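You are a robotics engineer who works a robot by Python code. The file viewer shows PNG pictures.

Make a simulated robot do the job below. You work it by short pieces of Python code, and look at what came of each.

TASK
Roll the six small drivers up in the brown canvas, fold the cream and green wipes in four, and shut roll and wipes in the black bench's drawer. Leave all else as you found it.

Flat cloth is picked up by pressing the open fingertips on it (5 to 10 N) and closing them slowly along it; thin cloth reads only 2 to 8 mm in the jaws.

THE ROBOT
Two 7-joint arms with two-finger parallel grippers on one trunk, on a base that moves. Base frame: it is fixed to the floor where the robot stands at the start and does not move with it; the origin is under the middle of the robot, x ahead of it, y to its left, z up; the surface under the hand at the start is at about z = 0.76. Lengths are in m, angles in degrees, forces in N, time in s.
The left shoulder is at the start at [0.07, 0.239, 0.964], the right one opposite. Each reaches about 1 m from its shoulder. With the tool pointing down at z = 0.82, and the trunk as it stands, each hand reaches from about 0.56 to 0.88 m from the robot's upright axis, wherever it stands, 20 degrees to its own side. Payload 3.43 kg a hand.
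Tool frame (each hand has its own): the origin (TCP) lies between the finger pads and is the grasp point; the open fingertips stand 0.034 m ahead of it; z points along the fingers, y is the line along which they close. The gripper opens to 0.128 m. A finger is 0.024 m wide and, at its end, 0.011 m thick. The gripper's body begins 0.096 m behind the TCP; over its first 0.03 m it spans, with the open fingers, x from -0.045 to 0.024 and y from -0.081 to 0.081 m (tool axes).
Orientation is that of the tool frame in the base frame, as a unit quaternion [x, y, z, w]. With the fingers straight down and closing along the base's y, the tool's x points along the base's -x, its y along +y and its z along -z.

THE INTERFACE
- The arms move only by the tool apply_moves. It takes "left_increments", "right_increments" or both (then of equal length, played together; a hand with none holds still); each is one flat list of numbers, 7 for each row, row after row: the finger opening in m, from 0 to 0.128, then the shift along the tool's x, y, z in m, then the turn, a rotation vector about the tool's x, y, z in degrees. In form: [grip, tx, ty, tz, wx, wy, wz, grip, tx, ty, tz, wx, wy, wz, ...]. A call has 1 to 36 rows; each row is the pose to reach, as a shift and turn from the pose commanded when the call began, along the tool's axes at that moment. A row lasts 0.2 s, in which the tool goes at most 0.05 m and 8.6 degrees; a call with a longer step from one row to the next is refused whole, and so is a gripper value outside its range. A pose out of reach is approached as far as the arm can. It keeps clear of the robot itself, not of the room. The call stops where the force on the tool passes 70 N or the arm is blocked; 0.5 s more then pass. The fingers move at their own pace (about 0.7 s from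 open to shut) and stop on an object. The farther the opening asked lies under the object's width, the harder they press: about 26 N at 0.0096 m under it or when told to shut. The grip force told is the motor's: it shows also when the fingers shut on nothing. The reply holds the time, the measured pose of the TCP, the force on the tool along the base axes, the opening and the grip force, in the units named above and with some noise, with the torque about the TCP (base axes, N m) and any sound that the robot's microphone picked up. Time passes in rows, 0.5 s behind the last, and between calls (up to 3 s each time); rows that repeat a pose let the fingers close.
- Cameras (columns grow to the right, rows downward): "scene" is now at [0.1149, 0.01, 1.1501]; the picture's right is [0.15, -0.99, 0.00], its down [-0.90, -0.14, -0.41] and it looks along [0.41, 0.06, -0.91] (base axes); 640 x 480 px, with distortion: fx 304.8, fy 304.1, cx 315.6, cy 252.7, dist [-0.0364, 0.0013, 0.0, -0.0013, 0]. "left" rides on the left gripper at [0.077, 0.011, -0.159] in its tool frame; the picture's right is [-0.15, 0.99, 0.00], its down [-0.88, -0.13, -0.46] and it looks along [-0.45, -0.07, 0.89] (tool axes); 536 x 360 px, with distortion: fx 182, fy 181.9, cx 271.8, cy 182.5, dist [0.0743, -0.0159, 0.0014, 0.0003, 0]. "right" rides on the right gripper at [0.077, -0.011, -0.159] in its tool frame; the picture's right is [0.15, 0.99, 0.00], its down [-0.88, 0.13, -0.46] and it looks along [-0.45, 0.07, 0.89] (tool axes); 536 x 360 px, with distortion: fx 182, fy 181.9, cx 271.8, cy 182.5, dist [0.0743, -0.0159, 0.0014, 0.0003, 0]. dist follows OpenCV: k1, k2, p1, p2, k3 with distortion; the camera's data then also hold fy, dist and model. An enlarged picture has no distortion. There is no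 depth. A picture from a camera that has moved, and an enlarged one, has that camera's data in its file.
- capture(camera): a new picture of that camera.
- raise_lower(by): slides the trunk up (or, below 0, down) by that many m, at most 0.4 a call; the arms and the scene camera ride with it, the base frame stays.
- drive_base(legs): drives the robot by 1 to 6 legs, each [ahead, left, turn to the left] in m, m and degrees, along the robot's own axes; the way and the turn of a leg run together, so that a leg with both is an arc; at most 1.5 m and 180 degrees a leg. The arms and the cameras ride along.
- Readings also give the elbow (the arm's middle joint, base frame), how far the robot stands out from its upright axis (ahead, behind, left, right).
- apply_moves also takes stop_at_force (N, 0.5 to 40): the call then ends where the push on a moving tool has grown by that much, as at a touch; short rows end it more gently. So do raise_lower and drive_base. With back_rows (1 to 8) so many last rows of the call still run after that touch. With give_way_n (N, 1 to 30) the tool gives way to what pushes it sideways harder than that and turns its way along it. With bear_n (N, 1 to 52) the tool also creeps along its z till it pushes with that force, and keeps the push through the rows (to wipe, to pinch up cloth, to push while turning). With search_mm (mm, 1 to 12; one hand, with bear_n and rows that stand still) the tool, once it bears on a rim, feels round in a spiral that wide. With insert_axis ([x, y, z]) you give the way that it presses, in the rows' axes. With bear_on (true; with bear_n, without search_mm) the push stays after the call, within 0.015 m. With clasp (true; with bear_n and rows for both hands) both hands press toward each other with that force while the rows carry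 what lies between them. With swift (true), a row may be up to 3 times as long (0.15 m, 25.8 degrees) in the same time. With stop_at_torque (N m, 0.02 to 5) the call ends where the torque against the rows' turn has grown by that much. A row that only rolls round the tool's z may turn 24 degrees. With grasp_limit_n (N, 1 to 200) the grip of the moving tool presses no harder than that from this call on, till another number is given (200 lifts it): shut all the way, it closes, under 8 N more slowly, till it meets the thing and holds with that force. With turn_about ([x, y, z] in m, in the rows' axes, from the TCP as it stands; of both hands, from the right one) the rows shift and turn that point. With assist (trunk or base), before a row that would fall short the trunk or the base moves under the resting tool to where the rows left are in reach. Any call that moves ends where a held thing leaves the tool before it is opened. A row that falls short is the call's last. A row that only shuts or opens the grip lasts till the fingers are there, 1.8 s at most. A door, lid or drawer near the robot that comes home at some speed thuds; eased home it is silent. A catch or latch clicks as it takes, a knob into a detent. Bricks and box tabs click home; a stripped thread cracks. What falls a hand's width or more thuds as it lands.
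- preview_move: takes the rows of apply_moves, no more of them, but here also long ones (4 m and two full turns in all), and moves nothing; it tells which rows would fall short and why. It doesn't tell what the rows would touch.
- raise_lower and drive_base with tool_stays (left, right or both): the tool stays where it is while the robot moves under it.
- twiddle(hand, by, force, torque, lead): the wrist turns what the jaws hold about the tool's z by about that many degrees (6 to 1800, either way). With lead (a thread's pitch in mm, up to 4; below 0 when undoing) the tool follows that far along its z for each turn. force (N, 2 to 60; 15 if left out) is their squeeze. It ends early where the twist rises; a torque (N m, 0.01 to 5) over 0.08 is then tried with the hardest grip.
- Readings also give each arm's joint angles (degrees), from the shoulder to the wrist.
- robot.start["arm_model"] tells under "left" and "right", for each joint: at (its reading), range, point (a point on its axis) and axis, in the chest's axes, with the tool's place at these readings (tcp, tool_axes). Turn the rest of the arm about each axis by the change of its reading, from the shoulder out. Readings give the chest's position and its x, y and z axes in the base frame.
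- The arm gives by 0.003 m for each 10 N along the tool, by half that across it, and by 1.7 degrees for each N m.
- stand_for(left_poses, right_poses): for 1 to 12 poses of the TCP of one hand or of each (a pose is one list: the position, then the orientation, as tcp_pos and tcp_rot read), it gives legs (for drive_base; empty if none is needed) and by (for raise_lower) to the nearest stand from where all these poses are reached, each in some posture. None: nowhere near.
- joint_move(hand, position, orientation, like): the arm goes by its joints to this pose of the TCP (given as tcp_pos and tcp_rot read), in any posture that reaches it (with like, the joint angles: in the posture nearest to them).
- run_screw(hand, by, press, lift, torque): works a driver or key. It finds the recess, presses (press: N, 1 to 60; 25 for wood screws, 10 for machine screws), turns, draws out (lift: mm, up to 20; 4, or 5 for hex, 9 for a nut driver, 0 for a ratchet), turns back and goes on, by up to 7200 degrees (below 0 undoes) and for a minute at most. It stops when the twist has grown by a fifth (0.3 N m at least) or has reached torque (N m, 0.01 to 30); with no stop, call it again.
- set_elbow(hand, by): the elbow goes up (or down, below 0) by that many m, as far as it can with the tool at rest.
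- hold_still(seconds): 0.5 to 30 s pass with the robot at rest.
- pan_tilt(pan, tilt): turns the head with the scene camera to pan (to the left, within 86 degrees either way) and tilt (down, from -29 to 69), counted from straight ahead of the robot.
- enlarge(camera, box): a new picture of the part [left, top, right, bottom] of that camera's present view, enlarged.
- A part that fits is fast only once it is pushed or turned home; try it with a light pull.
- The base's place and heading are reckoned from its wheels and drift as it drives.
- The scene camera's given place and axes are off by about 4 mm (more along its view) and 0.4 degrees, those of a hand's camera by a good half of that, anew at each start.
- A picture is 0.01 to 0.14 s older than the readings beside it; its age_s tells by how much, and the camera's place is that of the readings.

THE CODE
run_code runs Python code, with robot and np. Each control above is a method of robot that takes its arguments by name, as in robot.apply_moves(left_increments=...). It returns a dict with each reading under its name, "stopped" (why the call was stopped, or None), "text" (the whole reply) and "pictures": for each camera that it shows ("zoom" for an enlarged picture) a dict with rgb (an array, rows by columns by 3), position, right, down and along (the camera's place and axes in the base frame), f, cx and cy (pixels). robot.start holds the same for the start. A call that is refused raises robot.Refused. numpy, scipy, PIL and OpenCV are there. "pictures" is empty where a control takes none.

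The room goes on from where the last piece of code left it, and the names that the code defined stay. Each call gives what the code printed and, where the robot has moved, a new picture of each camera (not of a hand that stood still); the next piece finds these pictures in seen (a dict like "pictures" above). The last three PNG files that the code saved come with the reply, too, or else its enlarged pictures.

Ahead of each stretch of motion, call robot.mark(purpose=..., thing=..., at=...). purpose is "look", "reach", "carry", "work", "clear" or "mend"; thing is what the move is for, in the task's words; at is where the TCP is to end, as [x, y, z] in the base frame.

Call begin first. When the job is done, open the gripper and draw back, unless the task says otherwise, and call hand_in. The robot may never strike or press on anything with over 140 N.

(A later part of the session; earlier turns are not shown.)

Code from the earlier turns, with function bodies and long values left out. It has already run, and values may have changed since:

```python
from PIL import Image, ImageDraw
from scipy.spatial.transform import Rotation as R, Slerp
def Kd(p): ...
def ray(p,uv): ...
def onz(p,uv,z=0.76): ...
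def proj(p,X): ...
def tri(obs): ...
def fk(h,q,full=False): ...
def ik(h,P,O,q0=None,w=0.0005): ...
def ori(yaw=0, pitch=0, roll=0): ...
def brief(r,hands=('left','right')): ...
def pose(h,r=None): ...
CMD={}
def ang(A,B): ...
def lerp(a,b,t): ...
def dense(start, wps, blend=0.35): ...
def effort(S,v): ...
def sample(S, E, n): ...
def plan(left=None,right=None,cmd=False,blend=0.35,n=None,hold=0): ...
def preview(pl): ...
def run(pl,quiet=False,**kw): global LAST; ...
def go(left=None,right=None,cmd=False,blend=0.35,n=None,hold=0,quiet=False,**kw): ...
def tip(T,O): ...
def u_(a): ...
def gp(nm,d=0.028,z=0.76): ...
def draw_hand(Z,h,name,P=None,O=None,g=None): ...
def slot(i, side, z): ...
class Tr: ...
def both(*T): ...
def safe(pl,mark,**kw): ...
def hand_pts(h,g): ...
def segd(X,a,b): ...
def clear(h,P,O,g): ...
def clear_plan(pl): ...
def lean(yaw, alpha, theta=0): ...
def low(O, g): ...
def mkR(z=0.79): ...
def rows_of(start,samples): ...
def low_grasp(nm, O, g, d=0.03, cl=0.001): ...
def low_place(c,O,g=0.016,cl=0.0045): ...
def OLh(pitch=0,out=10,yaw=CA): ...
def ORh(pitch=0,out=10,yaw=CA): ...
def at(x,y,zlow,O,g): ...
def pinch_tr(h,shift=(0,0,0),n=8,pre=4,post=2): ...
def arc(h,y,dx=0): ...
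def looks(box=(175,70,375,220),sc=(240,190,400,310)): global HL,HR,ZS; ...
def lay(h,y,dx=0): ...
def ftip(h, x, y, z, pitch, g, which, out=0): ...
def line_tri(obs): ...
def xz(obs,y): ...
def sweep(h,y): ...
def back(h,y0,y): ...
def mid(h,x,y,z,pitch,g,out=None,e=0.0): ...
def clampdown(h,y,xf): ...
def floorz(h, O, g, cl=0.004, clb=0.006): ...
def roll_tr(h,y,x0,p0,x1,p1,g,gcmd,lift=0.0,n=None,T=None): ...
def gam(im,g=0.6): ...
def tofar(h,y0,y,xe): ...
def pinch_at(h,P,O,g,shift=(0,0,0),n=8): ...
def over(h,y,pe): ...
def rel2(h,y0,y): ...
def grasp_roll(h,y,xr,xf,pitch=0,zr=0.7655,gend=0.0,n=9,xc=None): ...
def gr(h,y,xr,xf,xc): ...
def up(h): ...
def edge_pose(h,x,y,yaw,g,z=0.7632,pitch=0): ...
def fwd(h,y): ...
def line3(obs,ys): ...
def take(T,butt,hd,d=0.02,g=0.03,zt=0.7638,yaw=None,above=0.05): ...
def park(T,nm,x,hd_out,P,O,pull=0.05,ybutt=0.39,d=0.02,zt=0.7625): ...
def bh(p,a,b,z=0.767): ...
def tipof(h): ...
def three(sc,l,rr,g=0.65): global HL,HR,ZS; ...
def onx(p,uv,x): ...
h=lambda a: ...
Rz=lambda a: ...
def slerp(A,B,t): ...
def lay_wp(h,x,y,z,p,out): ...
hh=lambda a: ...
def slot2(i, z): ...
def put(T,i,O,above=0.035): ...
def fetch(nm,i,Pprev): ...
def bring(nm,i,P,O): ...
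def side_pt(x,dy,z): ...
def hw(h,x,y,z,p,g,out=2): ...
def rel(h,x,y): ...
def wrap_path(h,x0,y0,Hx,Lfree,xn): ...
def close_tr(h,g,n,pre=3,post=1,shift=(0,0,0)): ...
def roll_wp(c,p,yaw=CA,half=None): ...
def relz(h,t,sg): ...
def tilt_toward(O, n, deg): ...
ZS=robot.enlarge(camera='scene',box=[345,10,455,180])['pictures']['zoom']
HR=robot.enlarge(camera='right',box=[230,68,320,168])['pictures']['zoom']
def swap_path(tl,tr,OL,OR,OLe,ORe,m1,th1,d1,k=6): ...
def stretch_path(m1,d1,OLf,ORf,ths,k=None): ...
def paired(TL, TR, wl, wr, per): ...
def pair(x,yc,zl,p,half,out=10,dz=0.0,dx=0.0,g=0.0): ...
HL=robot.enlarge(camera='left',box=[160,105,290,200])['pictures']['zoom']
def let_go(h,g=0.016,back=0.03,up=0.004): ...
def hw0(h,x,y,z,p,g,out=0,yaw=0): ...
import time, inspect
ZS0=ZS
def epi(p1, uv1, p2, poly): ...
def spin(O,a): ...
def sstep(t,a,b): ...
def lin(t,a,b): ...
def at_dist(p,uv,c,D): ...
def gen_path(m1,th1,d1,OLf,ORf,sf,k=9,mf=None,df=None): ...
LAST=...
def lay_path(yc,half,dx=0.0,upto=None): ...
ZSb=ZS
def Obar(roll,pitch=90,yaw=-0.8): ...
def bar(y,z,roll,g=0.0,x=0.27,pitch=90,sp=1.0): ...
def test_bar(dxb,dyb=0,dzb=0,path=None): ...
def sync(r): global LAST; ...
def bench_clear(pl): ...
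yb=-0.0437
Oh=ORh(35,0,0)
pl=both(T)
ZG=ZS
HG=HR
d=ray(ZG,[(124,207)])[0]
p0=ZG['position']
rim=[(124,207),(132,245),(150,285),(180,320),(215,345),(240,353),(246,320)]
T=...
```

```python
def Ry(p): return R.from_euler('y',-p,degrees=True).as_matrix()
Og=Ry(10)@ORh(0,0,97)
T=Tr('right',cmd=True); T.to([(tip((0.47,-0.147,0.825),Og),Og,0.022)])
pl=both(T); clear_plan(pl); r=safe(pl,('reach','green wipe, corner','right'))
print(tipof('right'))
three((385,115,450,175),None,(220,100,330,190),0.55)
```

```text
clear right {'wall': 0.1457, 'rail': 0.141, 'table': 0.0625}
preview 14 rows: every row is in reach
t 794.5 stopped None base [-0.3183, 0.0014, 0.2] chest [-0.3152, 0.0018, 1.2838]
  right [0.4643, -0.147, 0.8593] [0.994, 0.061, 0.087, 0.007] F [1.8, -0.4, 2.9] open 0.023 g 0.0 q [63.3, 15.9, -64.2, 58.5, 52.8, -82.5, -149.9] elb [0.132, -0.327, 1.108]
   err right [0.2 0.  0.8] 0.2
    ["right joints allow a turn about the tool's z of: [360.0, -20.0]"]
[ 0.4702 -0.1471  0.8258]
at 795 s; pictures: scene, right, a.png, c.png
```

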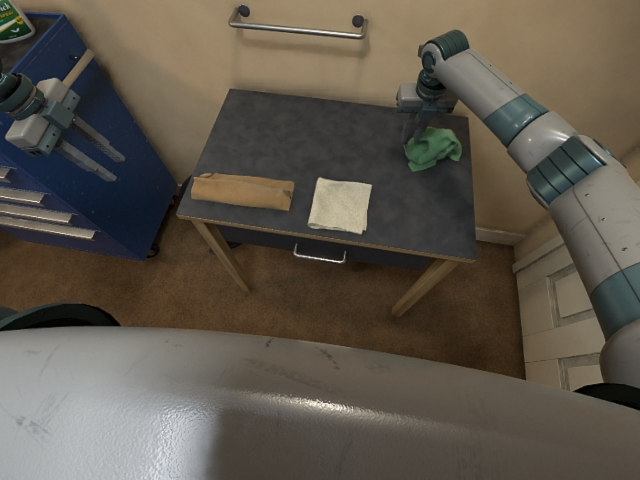

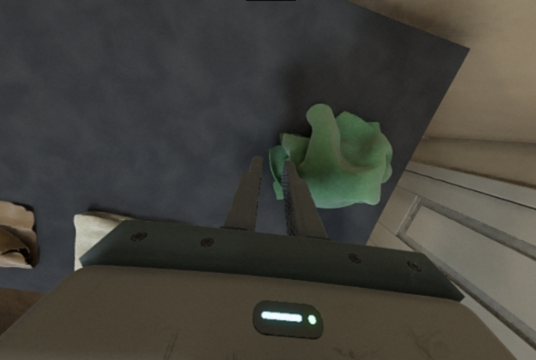

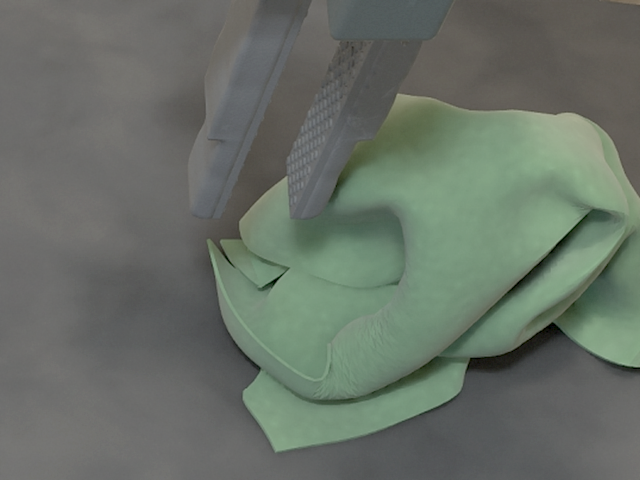

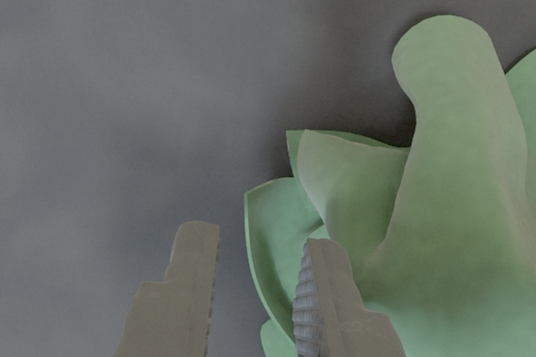

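```python
print('C',tri([(ZS,(208,239)),(HR,(245,193))]))
rim=[(208,239),(215,270),(228,305),(260,342),(300,372),(322,380)]
for uv in [(246,220),(250,255),(262,295),(280,330)]: print('rim',uv,epi(HR,uv,ZS,rim))
e1=[(208,239),(225,260),(245,277),(260,288)]
for uv in [(262,185),(278,179),(292,178)]: print('e1',uv,epi(HR,uv,ZS,e1))
print('lobe',tri([(ZS,(240,222)),(HR,(303,131))]), tri([(ZS,(220,240)),(HR,(287,131))]))
lb=[(240,222),(243,243),(262,260),(290,268),(330,283)]
for uv in [(298,165),(305,192),(322,220)]: print('lobe',uv,epi(HR,uv,ZS,lb))
```

```text
C (array([ 0.4843, -0.1422,  0.7923]), array([0.0004, 0.0004]))
rim (246, 220) [array([ 0.4761, -0.1443,  0.7925])]
rim (250, 255) [array([ 0.4648, -0.1488,  0.7897])]
rim (262, 295) [array([ 0.4521, -0.1566,  0.7877])]
rim (280, 330) [array([ 0.4413, -0.1662,  0.7867])]
e1 (262, 185) [array([ 0.4876, -0.147 ,  0.7853])]
e1 (278, 179) [array([ 0.4902, -0.1524,  0.7775])]
e1 (292, 178) [array([ 0.4914, -0.1575,  0.7724])]
lobe (array([ 0.5075, -0.1566,  0.7799]), array([0.0007, 0.0007])) (array([ 0.506 , -0.1518,  0.7712]), array([0.0002, 0.0002]))
lobe (298, 165) [array([ 0.4969, -0.1567,  0.7851])]
lobe (305, 192) [array([ 0.4889, -0.1616,  0.7838])]
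lobe (322, 220) [array([ 0.4818, -0.1692,  0.7868])]
at 795 s; pictures: none, as the robot has not moved
```

```python
def frame(a,mx):
    a=u_(np.array(a,float)); x=-(np.array(mx,float)-a*np.dot(mx,a)); x/=np.linalg.norm(x); return np.stack([x,np.cross(a,x),a],1)
Cg=np.array([0.4843,-0.1422,0.7923]); az=np.radians(196); t_=np.array([np.cos(az),np.sin(az),0]); n_=np.array([np.sin(az),-np.cos(az),0]); print(n_)
tau=np.radians(22); a_=np.array([0,0,-np.cos(tau)])-n_*np.sin(tau)-0.14*t_; Og=frame(a_,t_); a_=Og[:,2]
inw=Og[:,1]*np.sign(-Og[:,1]@n_)
G=Cg+0.0125*t_+0.022*a_+0.002*inw; print(G,low(Og,0.016))
T=Tr('right',cmd=True); T.to([(tip(G-0.04*a_,Og),Og,0.017),(tip(G,Og),Og,0.017,0.3)],n=8)
pl=both(T); clear_plan(pl); r=safe(pl,('reach','green wipe, corner','right'))
print(tipof('right'))
three((385,115,450,175),None,(230,120,320,195),0.55)
```

```text
[-0.2756  0.9613  0.    ]
Traceback (most recent call last):
  File "code278", line 4, in <module>
    tau=np.radians(22); a_=np.array([0,0,-np.cos(tau)])-n_*np.sin(tau)-0.14*t_; Og=frame(a_,t_); a_=Og[:,2]
                                                                                   ~~~~~^^^^^^^
  File "code278", line 2, in frame
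    a=u_(np.array(a,float)); x=-(np.array(mx,float)-a*np.dot(mx,a)); x/=np.linalg.norm(x); return np.stack([x,np.cross(a,x),a],1)
  File "code8", line 3, in u_
    def u_(a): return np.array([np.cos(np.radians(a)),np.sin(np.radians(a)),0])
                      ~~~~~~~~^^^^^^^^^^^^^^^^^^^^^^^^^^^^^^^^^^^^^^^^^^^^^^^^^
ValueError: setting an array element with a sequence. The requested array has an inhomogeneous shape after 1 dimensions. The detected shape was (3,) + inhomogeneous part.
at 795 s; pictures: none, as the robot has not moved
```

```python
def frame(a,mx):
    a=np.array(a,float); a/=np.linalg.norm(a); x=-(np.array(mx,float)-a*np.dot(mx,a)); x/=np.linalg.norm(x); return np.stack([x,np.cross(a,x),a],1)
tau=np.radians(22); a_=np.array([0,0,-np.cos(tau)])-n_*np.sin(tau)-0.14*t_; Og=frame(a_,t_); a_=Og[:,2]
inw=Og[:,1]*np.sign(-Og[:,1]@n_)
G=Cg+0.0125*t_+0.022*a_+0.002*inw; print(G,low(Og,0.016))
T=Tr('right',cmd=True); T.to([(tip(G-0.04*a_,Og),Og,0.017),(tip(G,Og),Og,0.017,0.3)],n=8)
pl=both(T); clear_plan(pl); r=safe(pl,('reach','green wipe, corner','right'))
print(tipof('right'))
three((385,115,450,175),None,(230,120,320,195),0.55)
```

```text
[ 0.478  -0.1544  0.7728] 0.008660149789975778
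 clear right {'wall': 0.1479, 'rail': 0.0976, 'table': 0.004}
preview 8 rows: every row is in reach
t 796.7 stopped None base [-0.3183, 0.0014, 0.2] chest [-0.3152, 0.0021, 1.2838]
  right [0.4696, -0.1437, 0.804] [0.967, 0.148, 0.095, 0.182] F [1.9, 0.7, 4.2] open 0.017 g 0.1 q [63.6, 6.6, -76.5, 46.8, 40.1, -81.3, -153.6] elb [0.138, -0.257, 1.1]
   err right [-0.4 -0.1 -0.1] 0.4
    ["right joints allow a turn about the tool's z of: [360.0, -20.0]"]
[ 0.4777 -0.1547  0.7729]
at 797 s; pictures: scene, right, a.png, c.png
```

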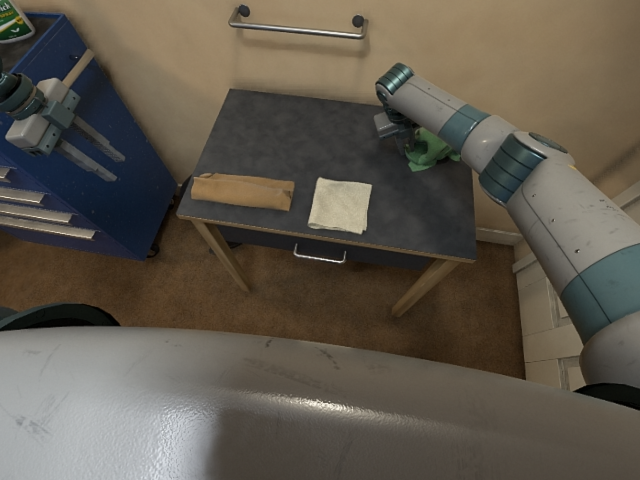

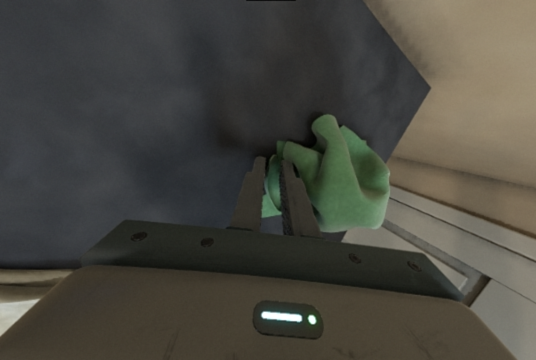

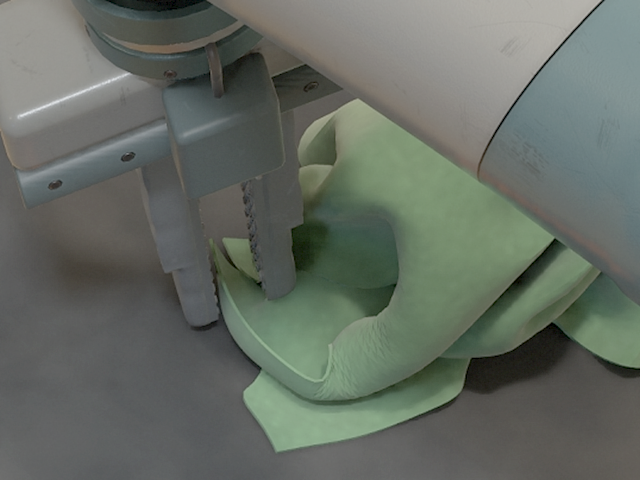

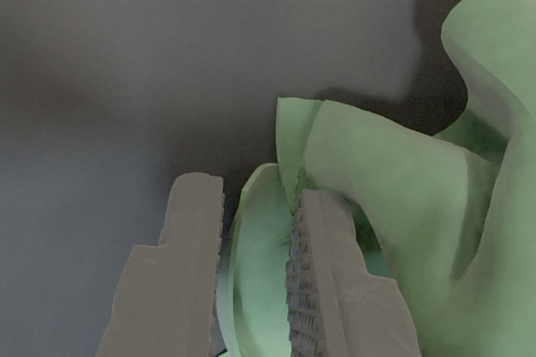

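```python
T=Tr('right',cmd=True); T.to([(tip(G-0.0015*a_-0.002*inw,Og),Og,0.0)],n=4).wait(2)
pl=both(T); r=safe(pl,('reach','green wipe, corner','right'))
three((385,115,450,175),None,(230,120,320,195),0.55)
```

```text
preview 6 rows: every row is in reach
t 799.7 stopped None base [-0.3183, 0.0014, 0.2] chest [-0.3152, 0.0022, 1.2838]
  right [0.4692, -0.1418, 0.8055] [0.968, 0.149, 0.092, 0.179] F [2.1, 0.4, 3.5] open 0.0019 g 25.7 q [63.7, 6.5, -76.3, 46.8, 40.4, -81.5, -153.8] elb [0.139, -0.256, 1.101]
   err right [ 0.1 -0.5  0.8] 0.2
    ["right joints allow a turn about the tool's z of: [360.0, -20.0]"]
at 800 s; pictures: scene, right, a.png, c.png
```

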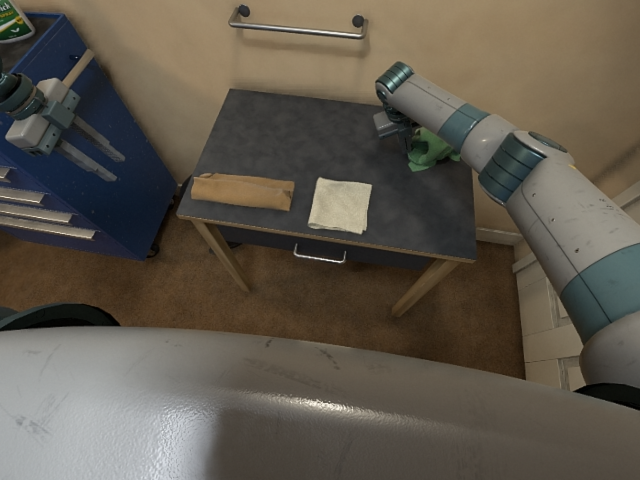

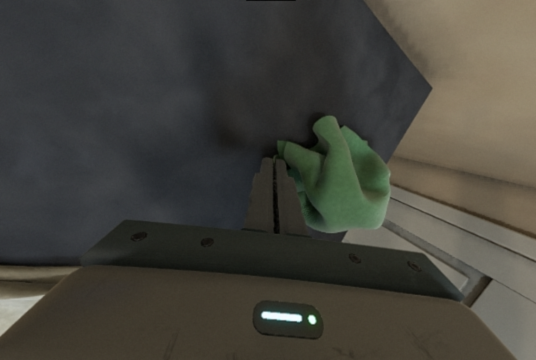

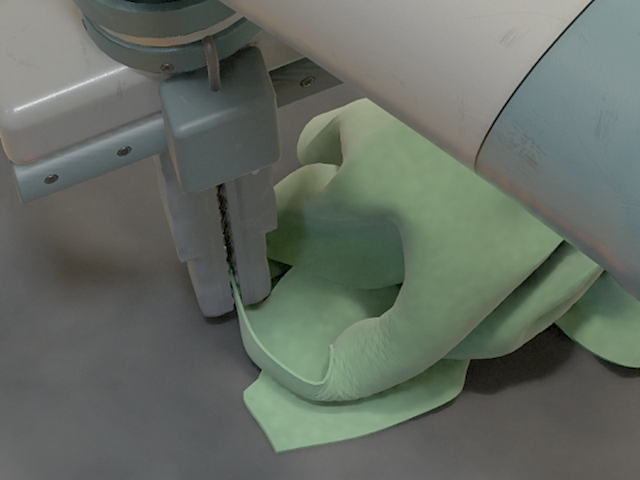

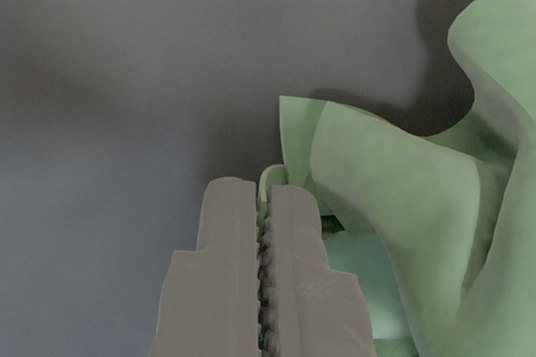

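```python
Oe=Ry(50)@ORh(0,0,90); Oe=R.from_euler('x',-8,degrees=True).as_matrix()@Oe; print(Oe.round(2))
TR=Tr('right',cmd=True)
w=[((0.472,-0.15,0.84),0.05),((0.45,-0.155,1.0),0.45),((0.40,-0.15,1.16),0.85),((0.31,-0.13,1.215),1.0)]
TR.to([(tip(p,slerp(Og,Oe,t)),slerp(Og,Oe,t),0.0,0.6) for p,t in w])
TL=Tr('left',cmd=True); TL.to([hw0('left',0.20,0.30,0.96,0,0.04,55,10),hw0('left',0.22,0.02,0.955,0,0.04,86,22)],n=len(TR.sm))
pl=both(TL,TR); clear_plan(pl); r=safe(pl,('carry','green wipe','right'))
if r:
    r=robot.hold_still(seconds=1.5); LAST={**LAST,**r}
    three((340,10,520,220),(190,60,350,230),(190,120,350,260),0.55)
```

```text
[[ 0.64 -0.    0.77]
 [ 0.11 -0.99 -0.09]
 [ 0.76  0.14 -0.64]]
 clear left {'wall': 0.4427, 'rail': 0.3684, 'table': 0.0944}
 clear right {'wall': 0.1585, 'rail': 0.0986, 'table': 0.0221}
 hand-hand 0.286
preview 20 rows: every row is in reach
t 804.2 stopped None base [-0.3183, 0.0014, 0.2] chest [-0.3155, 0.0001, 1.2841]
  left [0.207, 0.0514, 0.9573] [0.407, 0.608, -0.381, 0.565] F [-1.3, -1.3, 1.4] open 0.0389 g 0.1 q [29.7, 47.8, -62.2, 113.7, 138.4, -10.4, -91.4] elb [-0.085, 0.538, 1.023]
  right [0.283, -0.1278, 1.2372] [0.904, 0.03, 0.421, 0.063] F [0.3, 1.7, 2.9] open 0.0019 g 25.8 q [104.0, 33.0, -86.7, 131.0, 56.3, -102.0, -91.0] elb [0.116, -0.445, 1.378]
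   err left [-0.3 -0.  -0.1] 0.3
   err right [-1.  -0.8  0.6] 0.1
    ["left joints allow a turn about the tool's z of: [110.0, -280.0]", "right joints allow a turn about the tool's z of: [270.0, -110.0]"]
at 806 s; pictures: scene, right, left, a.png, b.png, c.png
```

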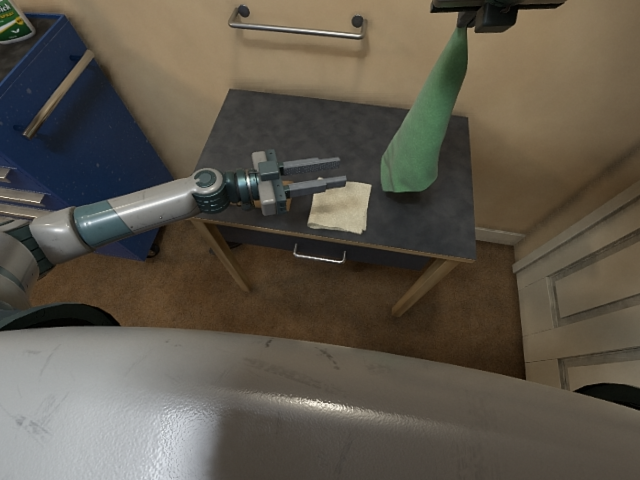

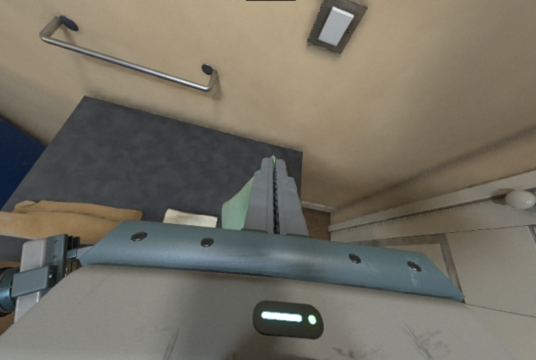

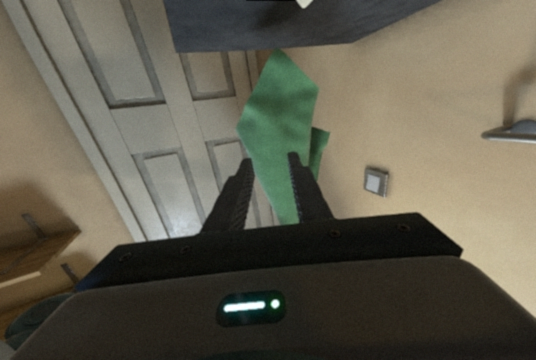

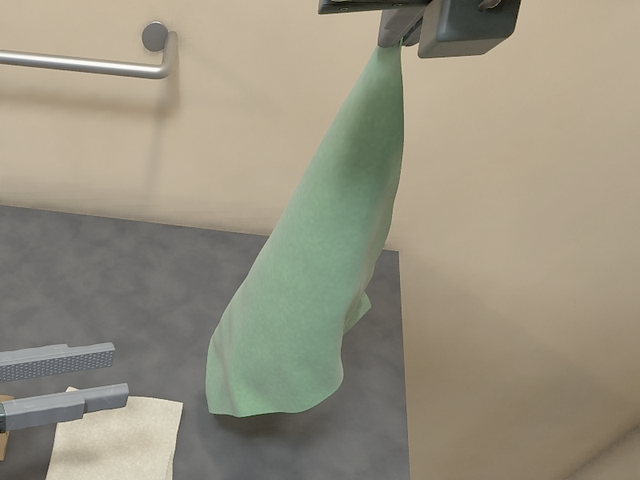

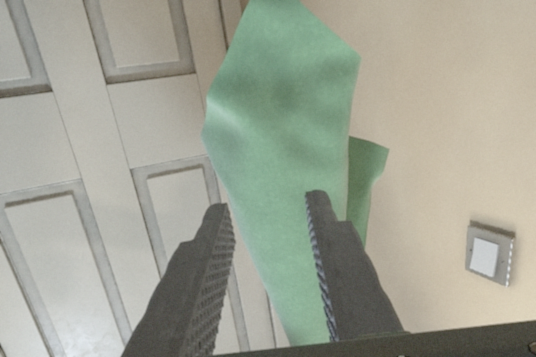

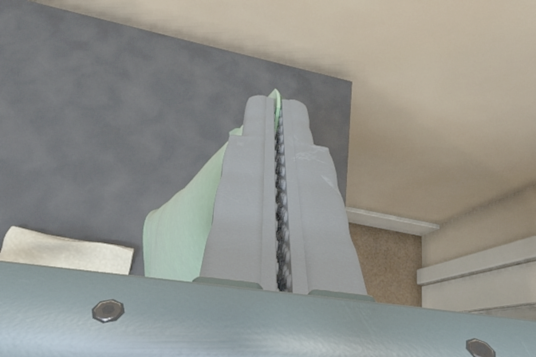

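```python
print(tri([(ZS,(371,305)),(HL,(388,150))]), tipof('right'))
print(tri([(ZS,(209,412)),(HL,(203,135))]),tri([(ZS,(209,412)),(HL,(360,57))]), tri([(ZS,(240,417)),(HL,(203,135))]))
three((410,110,470,185),(290,100,350,190),None,0.55)
```

```text
(array([ 0.4089, -0.2076,  0.9526]), array([0.049, 0.049])) [ 0.3092 -0.1304  1.2157]
(array([ 0.2149, -0.0757,  0.9161]), array([0.0038, 0.0038])) (array([ 0.3009, -0.0696,  0.8622]), array([0.036, 0.036])) (array([ 0.218 , -0.1067,  0.9163]), array([0.0001, 0.0001]))
at 810 s; pictures: a.png, b.png
```

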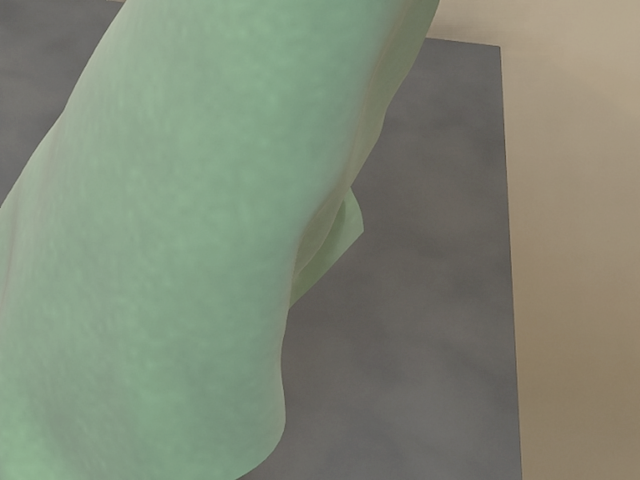

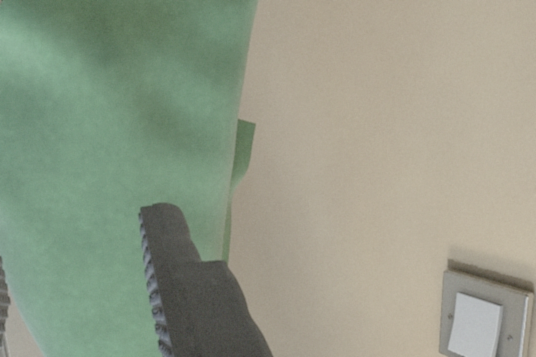

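```python
O0=CMD['right'][1]
Oe2=Ry(32)@ORh(0,-15,-25); print(Oe2.round(2), ang(O0,Oe2))
TR=Tr('right',cmd=True)
TR.to([(tip(np.array([0.31,-0.13,1.215])+t*np.array([0.0,0.05,0]),slerp(O0,Oe2,t)),slerp(O0,Oe2,t),0.0) for t in (0.33,0.66,1.0)],n=22)
TL=Tr('left',cmd=True); TL.to([hw0('left',0.175,0.03,0.955,0,0.04,88,48)],n=22)
pl=both(TL,TR); clear_plan(pl); r=safe(pl,('reach','green wipe, second corner','left'))
if r:
    r=robot.hold_still(seconds=2.0); LAST={**LAST,**r}
    three((330,10,510,220),(190,60,350,230),(190,60,350,230),0.55)
```

```text
[[-0.48 -0.77  0.42]
 [-0.88  0.42 -0.23]
 [ 0.   -0.48 -0.88]] 119.55815214577888
 clear left {'wall': 0.4442, 'rail': 0.3697, 'table': 0.0872}
 clear right {'wall': 0.3649, 'rail': 0.3736, 'table': 0.444}
 hand-hand 0.286
preview 22 rows: every row is in reach
t 815.7 stopped None base [-0.3183, 0.0014, 0.2] chest [-0.3159, 0.0005, 1.2832]
  left [0.1495, 0.0528, 0.9561] [0.258, 0.67, -0.249, 0.65] F [-1.2, -1.5, 1.8] open 0.0389 g 0.1 q [15.2, 45.4, -65.2, 130.4, 130.1, 29.6, -98.8] elb [-0.154, 0.524, 0.977]
  right [0.2948, -0.0726, 1.2455] [-0.494, 0.833, -0.215, 0.125] F [-2.0, 2.4, 2.4] open 0.0019 g 25.9 q [114.1, 19.5, -93.8, 105.2, 86.3, -99.8, 21.6] elb [0.13, -0.351, 1.451]
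   err left [-0.2  0.1 -0.1] 0.2
   err right [-1.  -0.6  0.7] 0.2
    ["left joints allow a turn about the tool's z of: [90.0, -310.0]", "right joints allow a turn about the tool's z of: [150.0, -190.0]"]
at 818 s; pictures: scene, right, left, a.png, b.png, c.png
```

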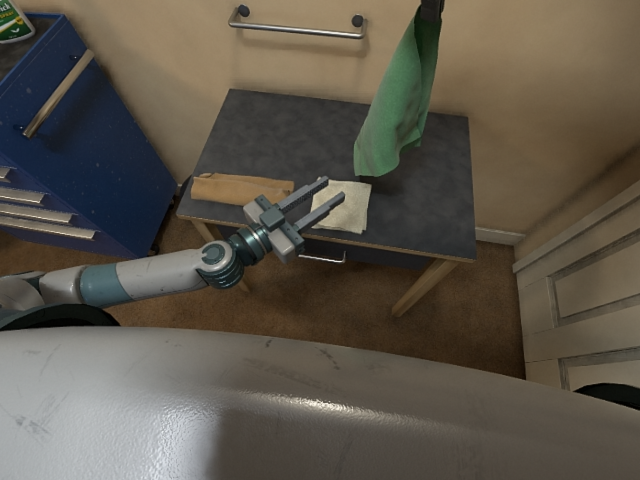

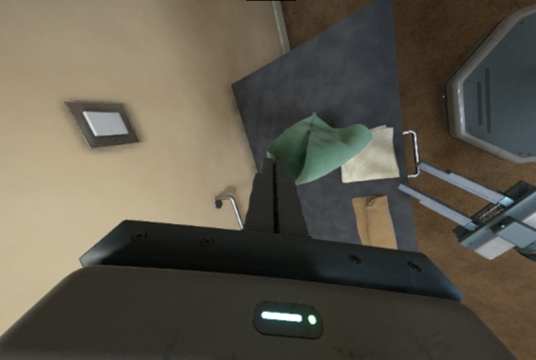

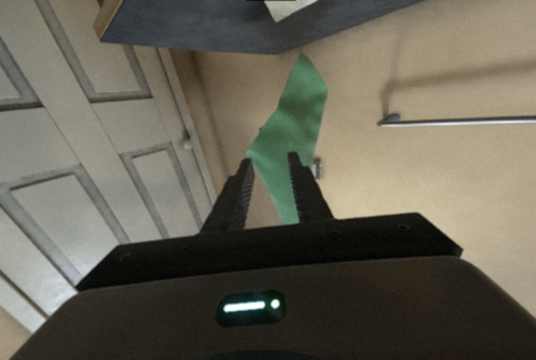

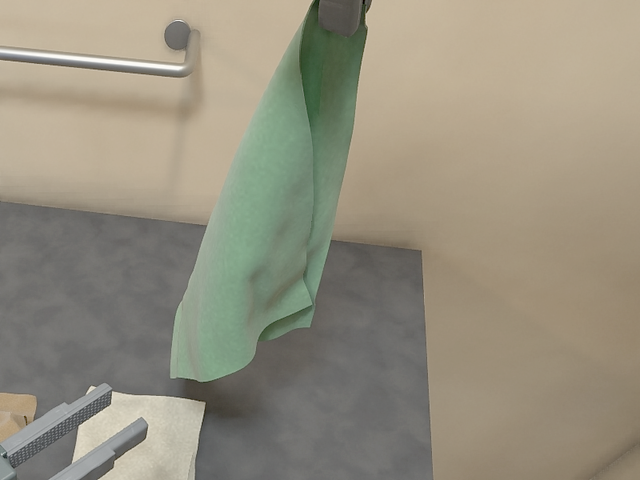

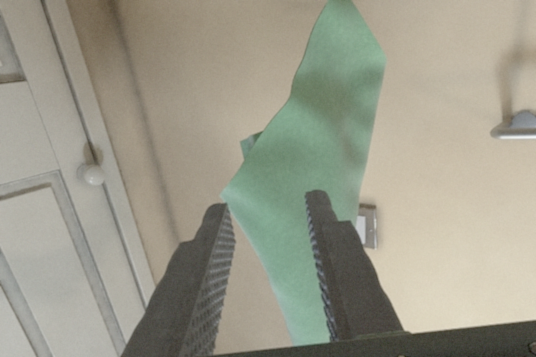

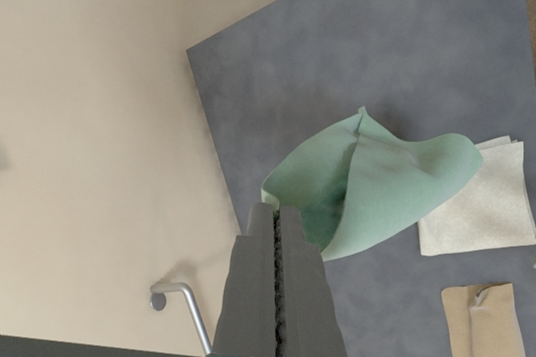

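```python
print('A',tri([(ZS,(311,308)),(HL,(222,192))]),tri([(HR,(357,135)),(HL,(222,192))]))
print('B',tri([(ZS,(310,327)),(HL,(241,141))]),tri([(HR,(363,107)),(HL,(241,141))]))
hA=[(311,308),(290,315),(268,326),(258,340),(252,360),(235,372),(200,382)]
for uv in [(235,175),(250,153),(268,125),(290,95),(298,65)]: print('hemA',uv,epi(HL,uv,ZS,hA))
three((390,110,440,170),(230,105,290,175),(285,95,345,155),0.55)
```

```text
A (array([ 0.2848, -0.1348,  0.9907]), array([0.0083, 0.0083])) (array([ 0.3025, -0.1285,  0.9942]), array([0.0258, 0.0258]))
B (array([ 0.3183, -0.1429,  0.9438]), array([0.0016, 0.0016])) (array([ 0.3226, -0.1409,  0.9452]), array([0.0031, 0.0031]))
hemA (235, 175) [array([ 0.2346, -0.0623,  0.9523]), array([ 0.2539, -0.0849,  0.959 ])]
hemA (250, 153) [array([ 0.2385, -0.0454,  0.9359]), array([ 0.2799, -0.0896,  0.9466]), array([ 0.3268, -0.1395,  0.9587])]
hemA (268, 125) [array([ 0.3218, -0.1026,  0.9301]), array([ 0.3265, -0.1071,  0.9309])]
hemA (290, 95) ('none', np.float64(10.9))
hemA (298, 65) ('none', np.float64(10.1))
at 819 s; pictures: a.png, b.png, c.png
```

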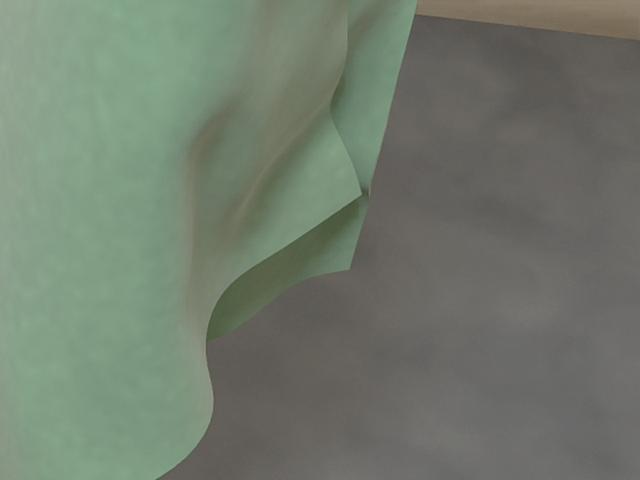

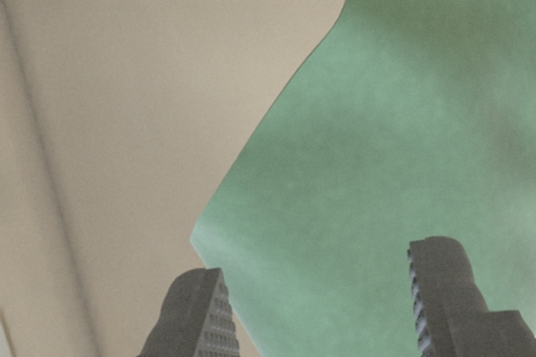

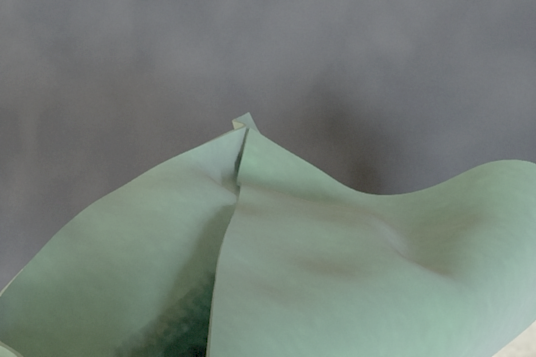

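```python
print('A',tri([(ZS,(361,194)),(HR,(246,127))])); print('B',tri([(ZS,(350,269)),(HR,(249,112))]))
def tilt_wrist(O,az,deg):   # lean so that the wrist moves toward azimuth az
    ax=np.cross([0,0,1],u_(az)); return R.from_rotvec(ax*np.radians(deg)).as_matrix()@O
def ORs(pitch,out,yaw=0): return spin(ORh(pitch,out,yaw),180)   # camera on the inner/upper side
O0=CMD['right'][1]
for az,dg in ((130,15),(120,20),(150,15),(140,10)):
    Oe3=tilt_wrist(ORh(0,0,-102),az,dg)
    T=Tr('right',cmd=True)
    W_=[(tip((0.31,-0.08,1.215),slerp(O0,Oe3,0.5)),slerp(O0,Oe3,0.5),0.0),(tip((0.31,-0.08,1.21),Oe3),Oe3,0.0)]
    r=robot.preview_move(right_increments=rows_of(T.st,W_)); print(az,dg,r['text'])
Oe3=tilt_wrist(ORh(0,0,-102),130,18)
for out,yaw in ((80,0),(65,0),(65,-15),(75,-20)):
    W_=[(tip((0.31,-0.08,1.21),Oe3),Oe3,0.0)]
    Om=Rz(45)@ORs(0,35); W_.append((tip((0.28,-0.22,1.17),Om),Om,0.0))
    for x,z,p in [(0.25,1.10,0),(0.152,1.05,-22),(0.225,1.005,-17),(0.30,0.972,-11),(0.41,0.886,0),(0.35,0.89,10),(0.264,0.84,40),(0.21,0.78,65)]:
        O=ORs(p,out,yaw); W_.append((tip((x,-0.35,z),O),O,0.0))
    r=robot.preview_move(right_increments=rows_of(T.st,W_)); print(out,yaw,r['text'])
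```

```text
A (array([ 0.3219, -0.132 ,  0.9873]), array([0.0019, 0.0019]))
B (array([ 0.3298, -0.1392,  0.953 ]), array([0.0022, 0.0022]))
130 15 every row is in reach
120 20 every row is in reach
150 15 every row is in reach
140 10 every row is in reach
80 0 right hand would fall short: row 7, 8, 9 (row 7: the arm is stretched; short by 0.081 m and 8.0 degrees; another posture of the arm reaches the last pose; with assist the robot looks for a place from which the rows are in reach)
65 0 right hand would fall short: row 7 (row 7: the arm is stretched; short by 0.042 m and 3.0 degrees; another posture of the arm reaches the last pose; with assist the robot looks for a place from which the rows are in reach)
65 -15 every row is in reach
75 -20 every row is in reach
at 819 s; pictures: scene
```

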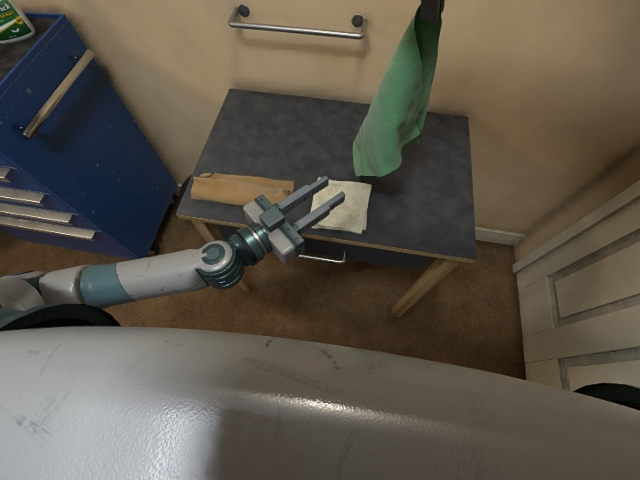

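```python
print(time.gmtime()[3:5])
O0=CMD['right'][1]
Oe3=tilt_wrist(ORh(0,0,-105),125,18)
TR=Tr('right',cmd=True)
TR.to([(tip(np.array([0.31,-0.08,1.215])+t*np.array([0.0,0.02,0]),slerp(O0,Oe3,t)),slerp(O0,Oe3,t),0.0) for t in (0.5,1.0)],n=18)
TL=Tr('left',cmd=True); TL.to([hw0('left',0.165,-0.01,0.955,0,0.04,89,66)],n=18)
pl=both(TL,TR); clear_plan(pl); r=safe(pl,('reach','green wipe, second corner','left'))
if r:
    r=robot.hold_still(seconds=3.0); LAST={**LAST,**r}
    three((330,40,480,210),(200,80,340,230),(190,20,370,200),0.55)
```

```text
(16, 33)
 clear left {'wall': 0.4965, 'rail': 0.4217, 'table': 0.0836}
 clear right {'wall': 0.3484, 'rail': 0.3665, 'table': 0.4488}
 hand-hand 0.28
preview 18 rows: every row is in reach
t 823.0 stopped None base [-0.3183, 0.0014, 0.2] chest [-0.3159, 0.0002, 1.2839]
  left [0.1335, 0.0041, 0.9555] [0.15, 0.698, -0.146, 0.684] F [-1.8, -1.5, 2.9] open 0.0389 g 0.1 q [8.0, 28.5, -67.3, 130.5, 123.0, 52.3, -111.4] elb [-0.185, 0.417, 0.899]
  right [0.3032, -0.0517, 1.2477] [0.127, 0.979, -0.118, 0.105] F [-5.1, 5.4, 1.5] open 0.0019 g 26.1 q [116.1, 13.5, -98.2, 89.0, 101.0, -100.2, 87.3] elb [0.134, -0.307, 1.467]
   err left [-0.4  0.3 -0.1] 0.3
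   err right [-0.8 -0.3  0.4] 0.4
    ["left joints allow a turn about the tool's z of: [100.0, -340.0]", "right joints allow a turn about the tool's z of: [100.0, -260.0]"]
at 826 s; pictures: scene, right, left, a.png, b.png, c.png
```

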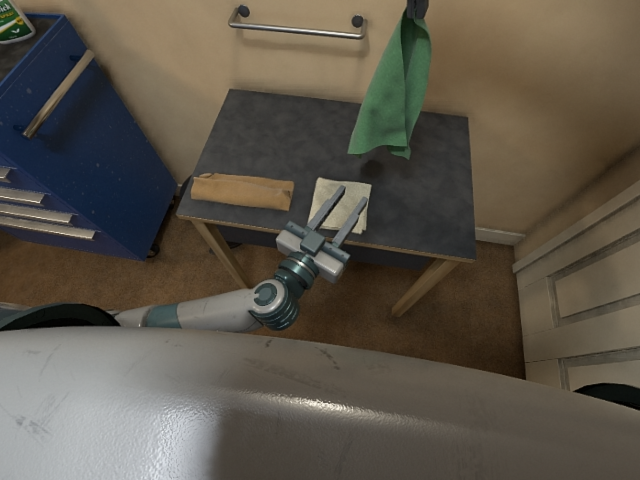

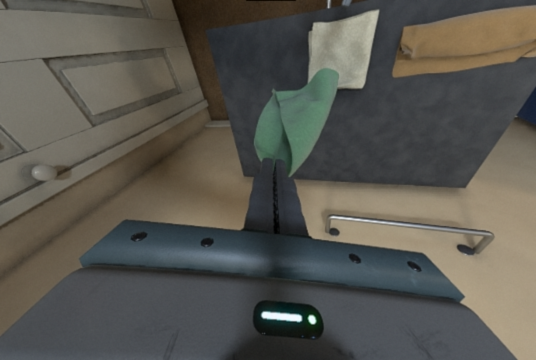

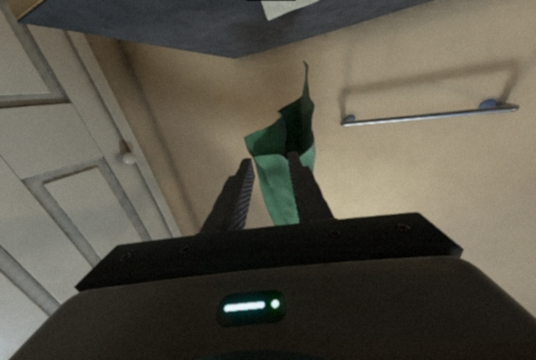

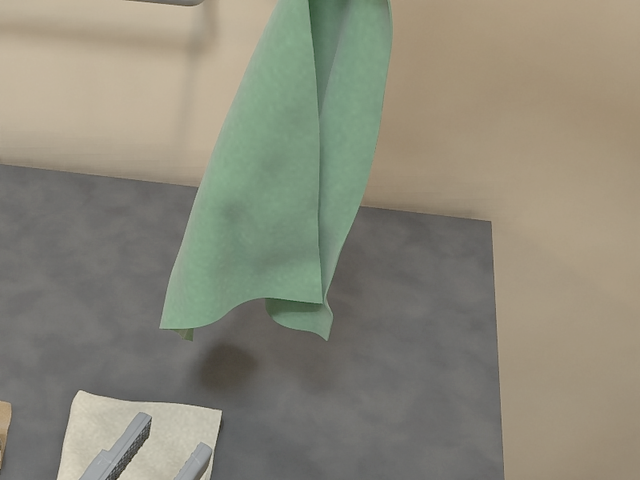

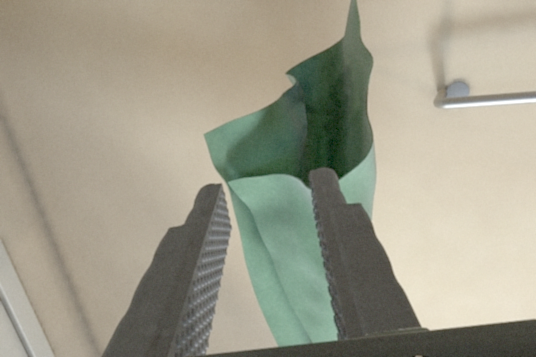

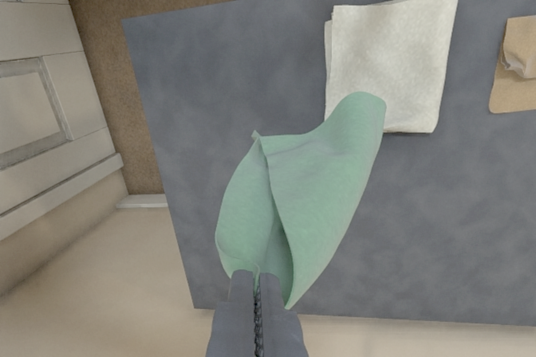

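```python
print('B',tri([(ZS,(328,340)),(HL,(204,135))]),tri([(HR,(254,130)),(HL,(204,135))]))
print('A',tri([(ZS,(322,303)),(HL,(227,181))]),tri([(HR,(259,138)),(HL,(227,181))]))
hB=[(328,340),(318,334),(300,330),(285,326),(272,318),(266,305),(268,298)]
for uv in [(220,127),(240,117),(262,108),(282,95),(296,82)]: print('hemB',uv,epi(HL,uv,ZS,hB))
eB=[(328,340),(332,325),(330,305),(327,298),(335,270),(350,230)]
for uv in [(209,152),(216,168),(226,180),(235,215)]: print('edgeB',uv,epi(HL,uv,ZS,eB))
hA=[(322,303),(295,300),(265,298),(240,305),(215,322),(190,329),(160,328)]
for uv in [(245,177),(275,174),(300,178)]: print('hemA',uv,epi(HL,uv,ZS,hA))
three((380,125,425,170),(232,110,302,180),(250,70,300,120),0.55)
```

```text
B (array([ 0.2845, -0.1233,  0.9487]), array([0.0004, 0.0004])) (array([ 0.2818, -0.1202,  0.948 ]), array([0.0006, 0.0006]))
A (array([ 0.2836, -0.1088,  0.9869]), array([0.0007, 0.0007])) (array([ 0.2819, -0.1068,  0.9857]), array([0.0015, 0.0015]))
hemB (220, 127) [array([ 0.2929, -0.1121,  0.9451])]
hemB (240, 117) [array([ 0.3007, -0.097 ,  0.94  ])]
hemB (262, 108) [array([ 0.3112, -0.0819,  0.9363])]
hemB (282, 95) [array([ 0.3384, -0.0756,  0.9318])]
hemB (296, 82) ('none', np.float64(12.5))
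edgeB (209, 152) [array([ 0.2859, -0.1226,  0.963 ])]
edgeB (216, 168) [array([ 0.2844, -0.1181,  0.9759])]
edgeB (226, 180) [array([ 0.2873, -0.1128,  0.9872])]
edgeB (235, 215) [array([ 0.284 , -0.1088,  1.0171])]
hemA (245, 177) [array([ 0.2865, -0.0939,  0.9844])]
hemA (275, 174) [array([ 0.2869, -0.0672,  0.9823])]
hemA (300, 178) [array([ 0.2709, -0.0399,  0.98  ])]
at 826 s; pictures: a.png, b.png, c.png
```

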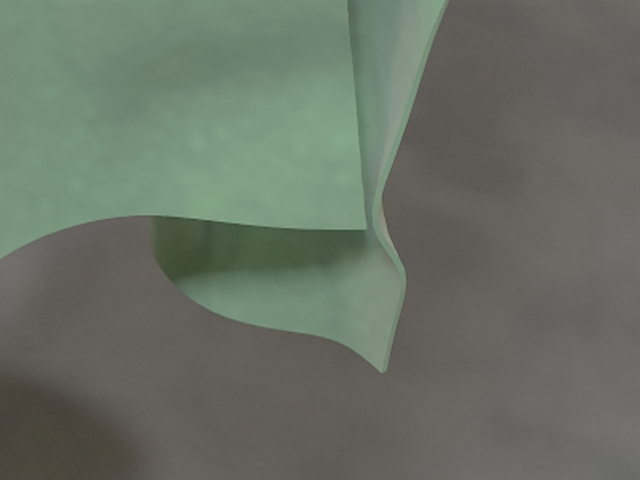

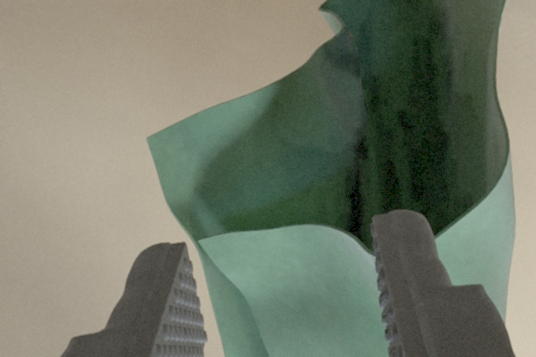

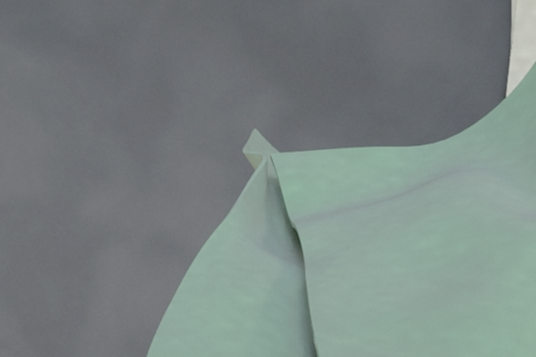

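```python
P1,O1=CMD['right']; tp1=P1+0.034*O1[:,2]
TR=Tr('right',cmd=True)
TR.to([(tip(tp1+t*np.array([0.0,0.025,-0.008]),Rz(-52*t)@O1),Rz(-52*t)@O1,0.0) for t in (0.5,1.0)],n=16)
TL=Tr('left',cmd=True); TL.to([hw0('left',0.165,-0.05,0.95,0,0.034,90,84)],n=16)
pl=both(TL,TR); clear_plan(pl); r=safe(pl,('reach','green wipe, second corner','left'))
if r:
    r=robot.hold_still(seconds=3.0); LAST={**LAST,**r}
    three((335,110,435,200),(225,100,325,200),(220,40,330,150),0.55)
```

```text
clear left {'wall': 0.5145, 'rail': 0.4397, 'table': 0.075}
 clear right {'wall': 0.2873, 'rail': 0.3599, 'table': 0.442}
 hand-hand 0.275
preview 16 rows: every row is in reach
t 830.2 stopped None base [-0.3183, 0.0014, 0.2] chest [-0.316, -0.0002, 1.2848]
  left [0.1302, -0.0463, 0.9495] [0.039, 0.707, -0.037, 0.705] F [-1.7, -1.9, 3.2] open 0.0359 g 0.0 q [2.2, 9.9, -67.6, 119.8, 106.3, 65.7, -113.7] elb [-0.222, 0.283, 0.859]
  right [0.3127, -0.026, 1.2398] [0.545, 0.823, -0.15, 0.046] F [-7.2, 6.9, 2.1] open 0.0019 g 25.8 q [117.3, 3.6, -108.0, 69.1, 116.7, -103.5, 126.9] elb [0.137, -0.234, 1.473]
   err left [-1.   0.1 -0.5] 0.3
   err right [-0.4 -1.   0.5] 0.2
    ["left joints allow a turn about the tool's z of: [80.0, -230.0]", "right joints allow a turn about the tool's z of: [60.0, -300.0]"]
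at 834 s; pictures: scene, right, left, a.png, b.png, c.png
```

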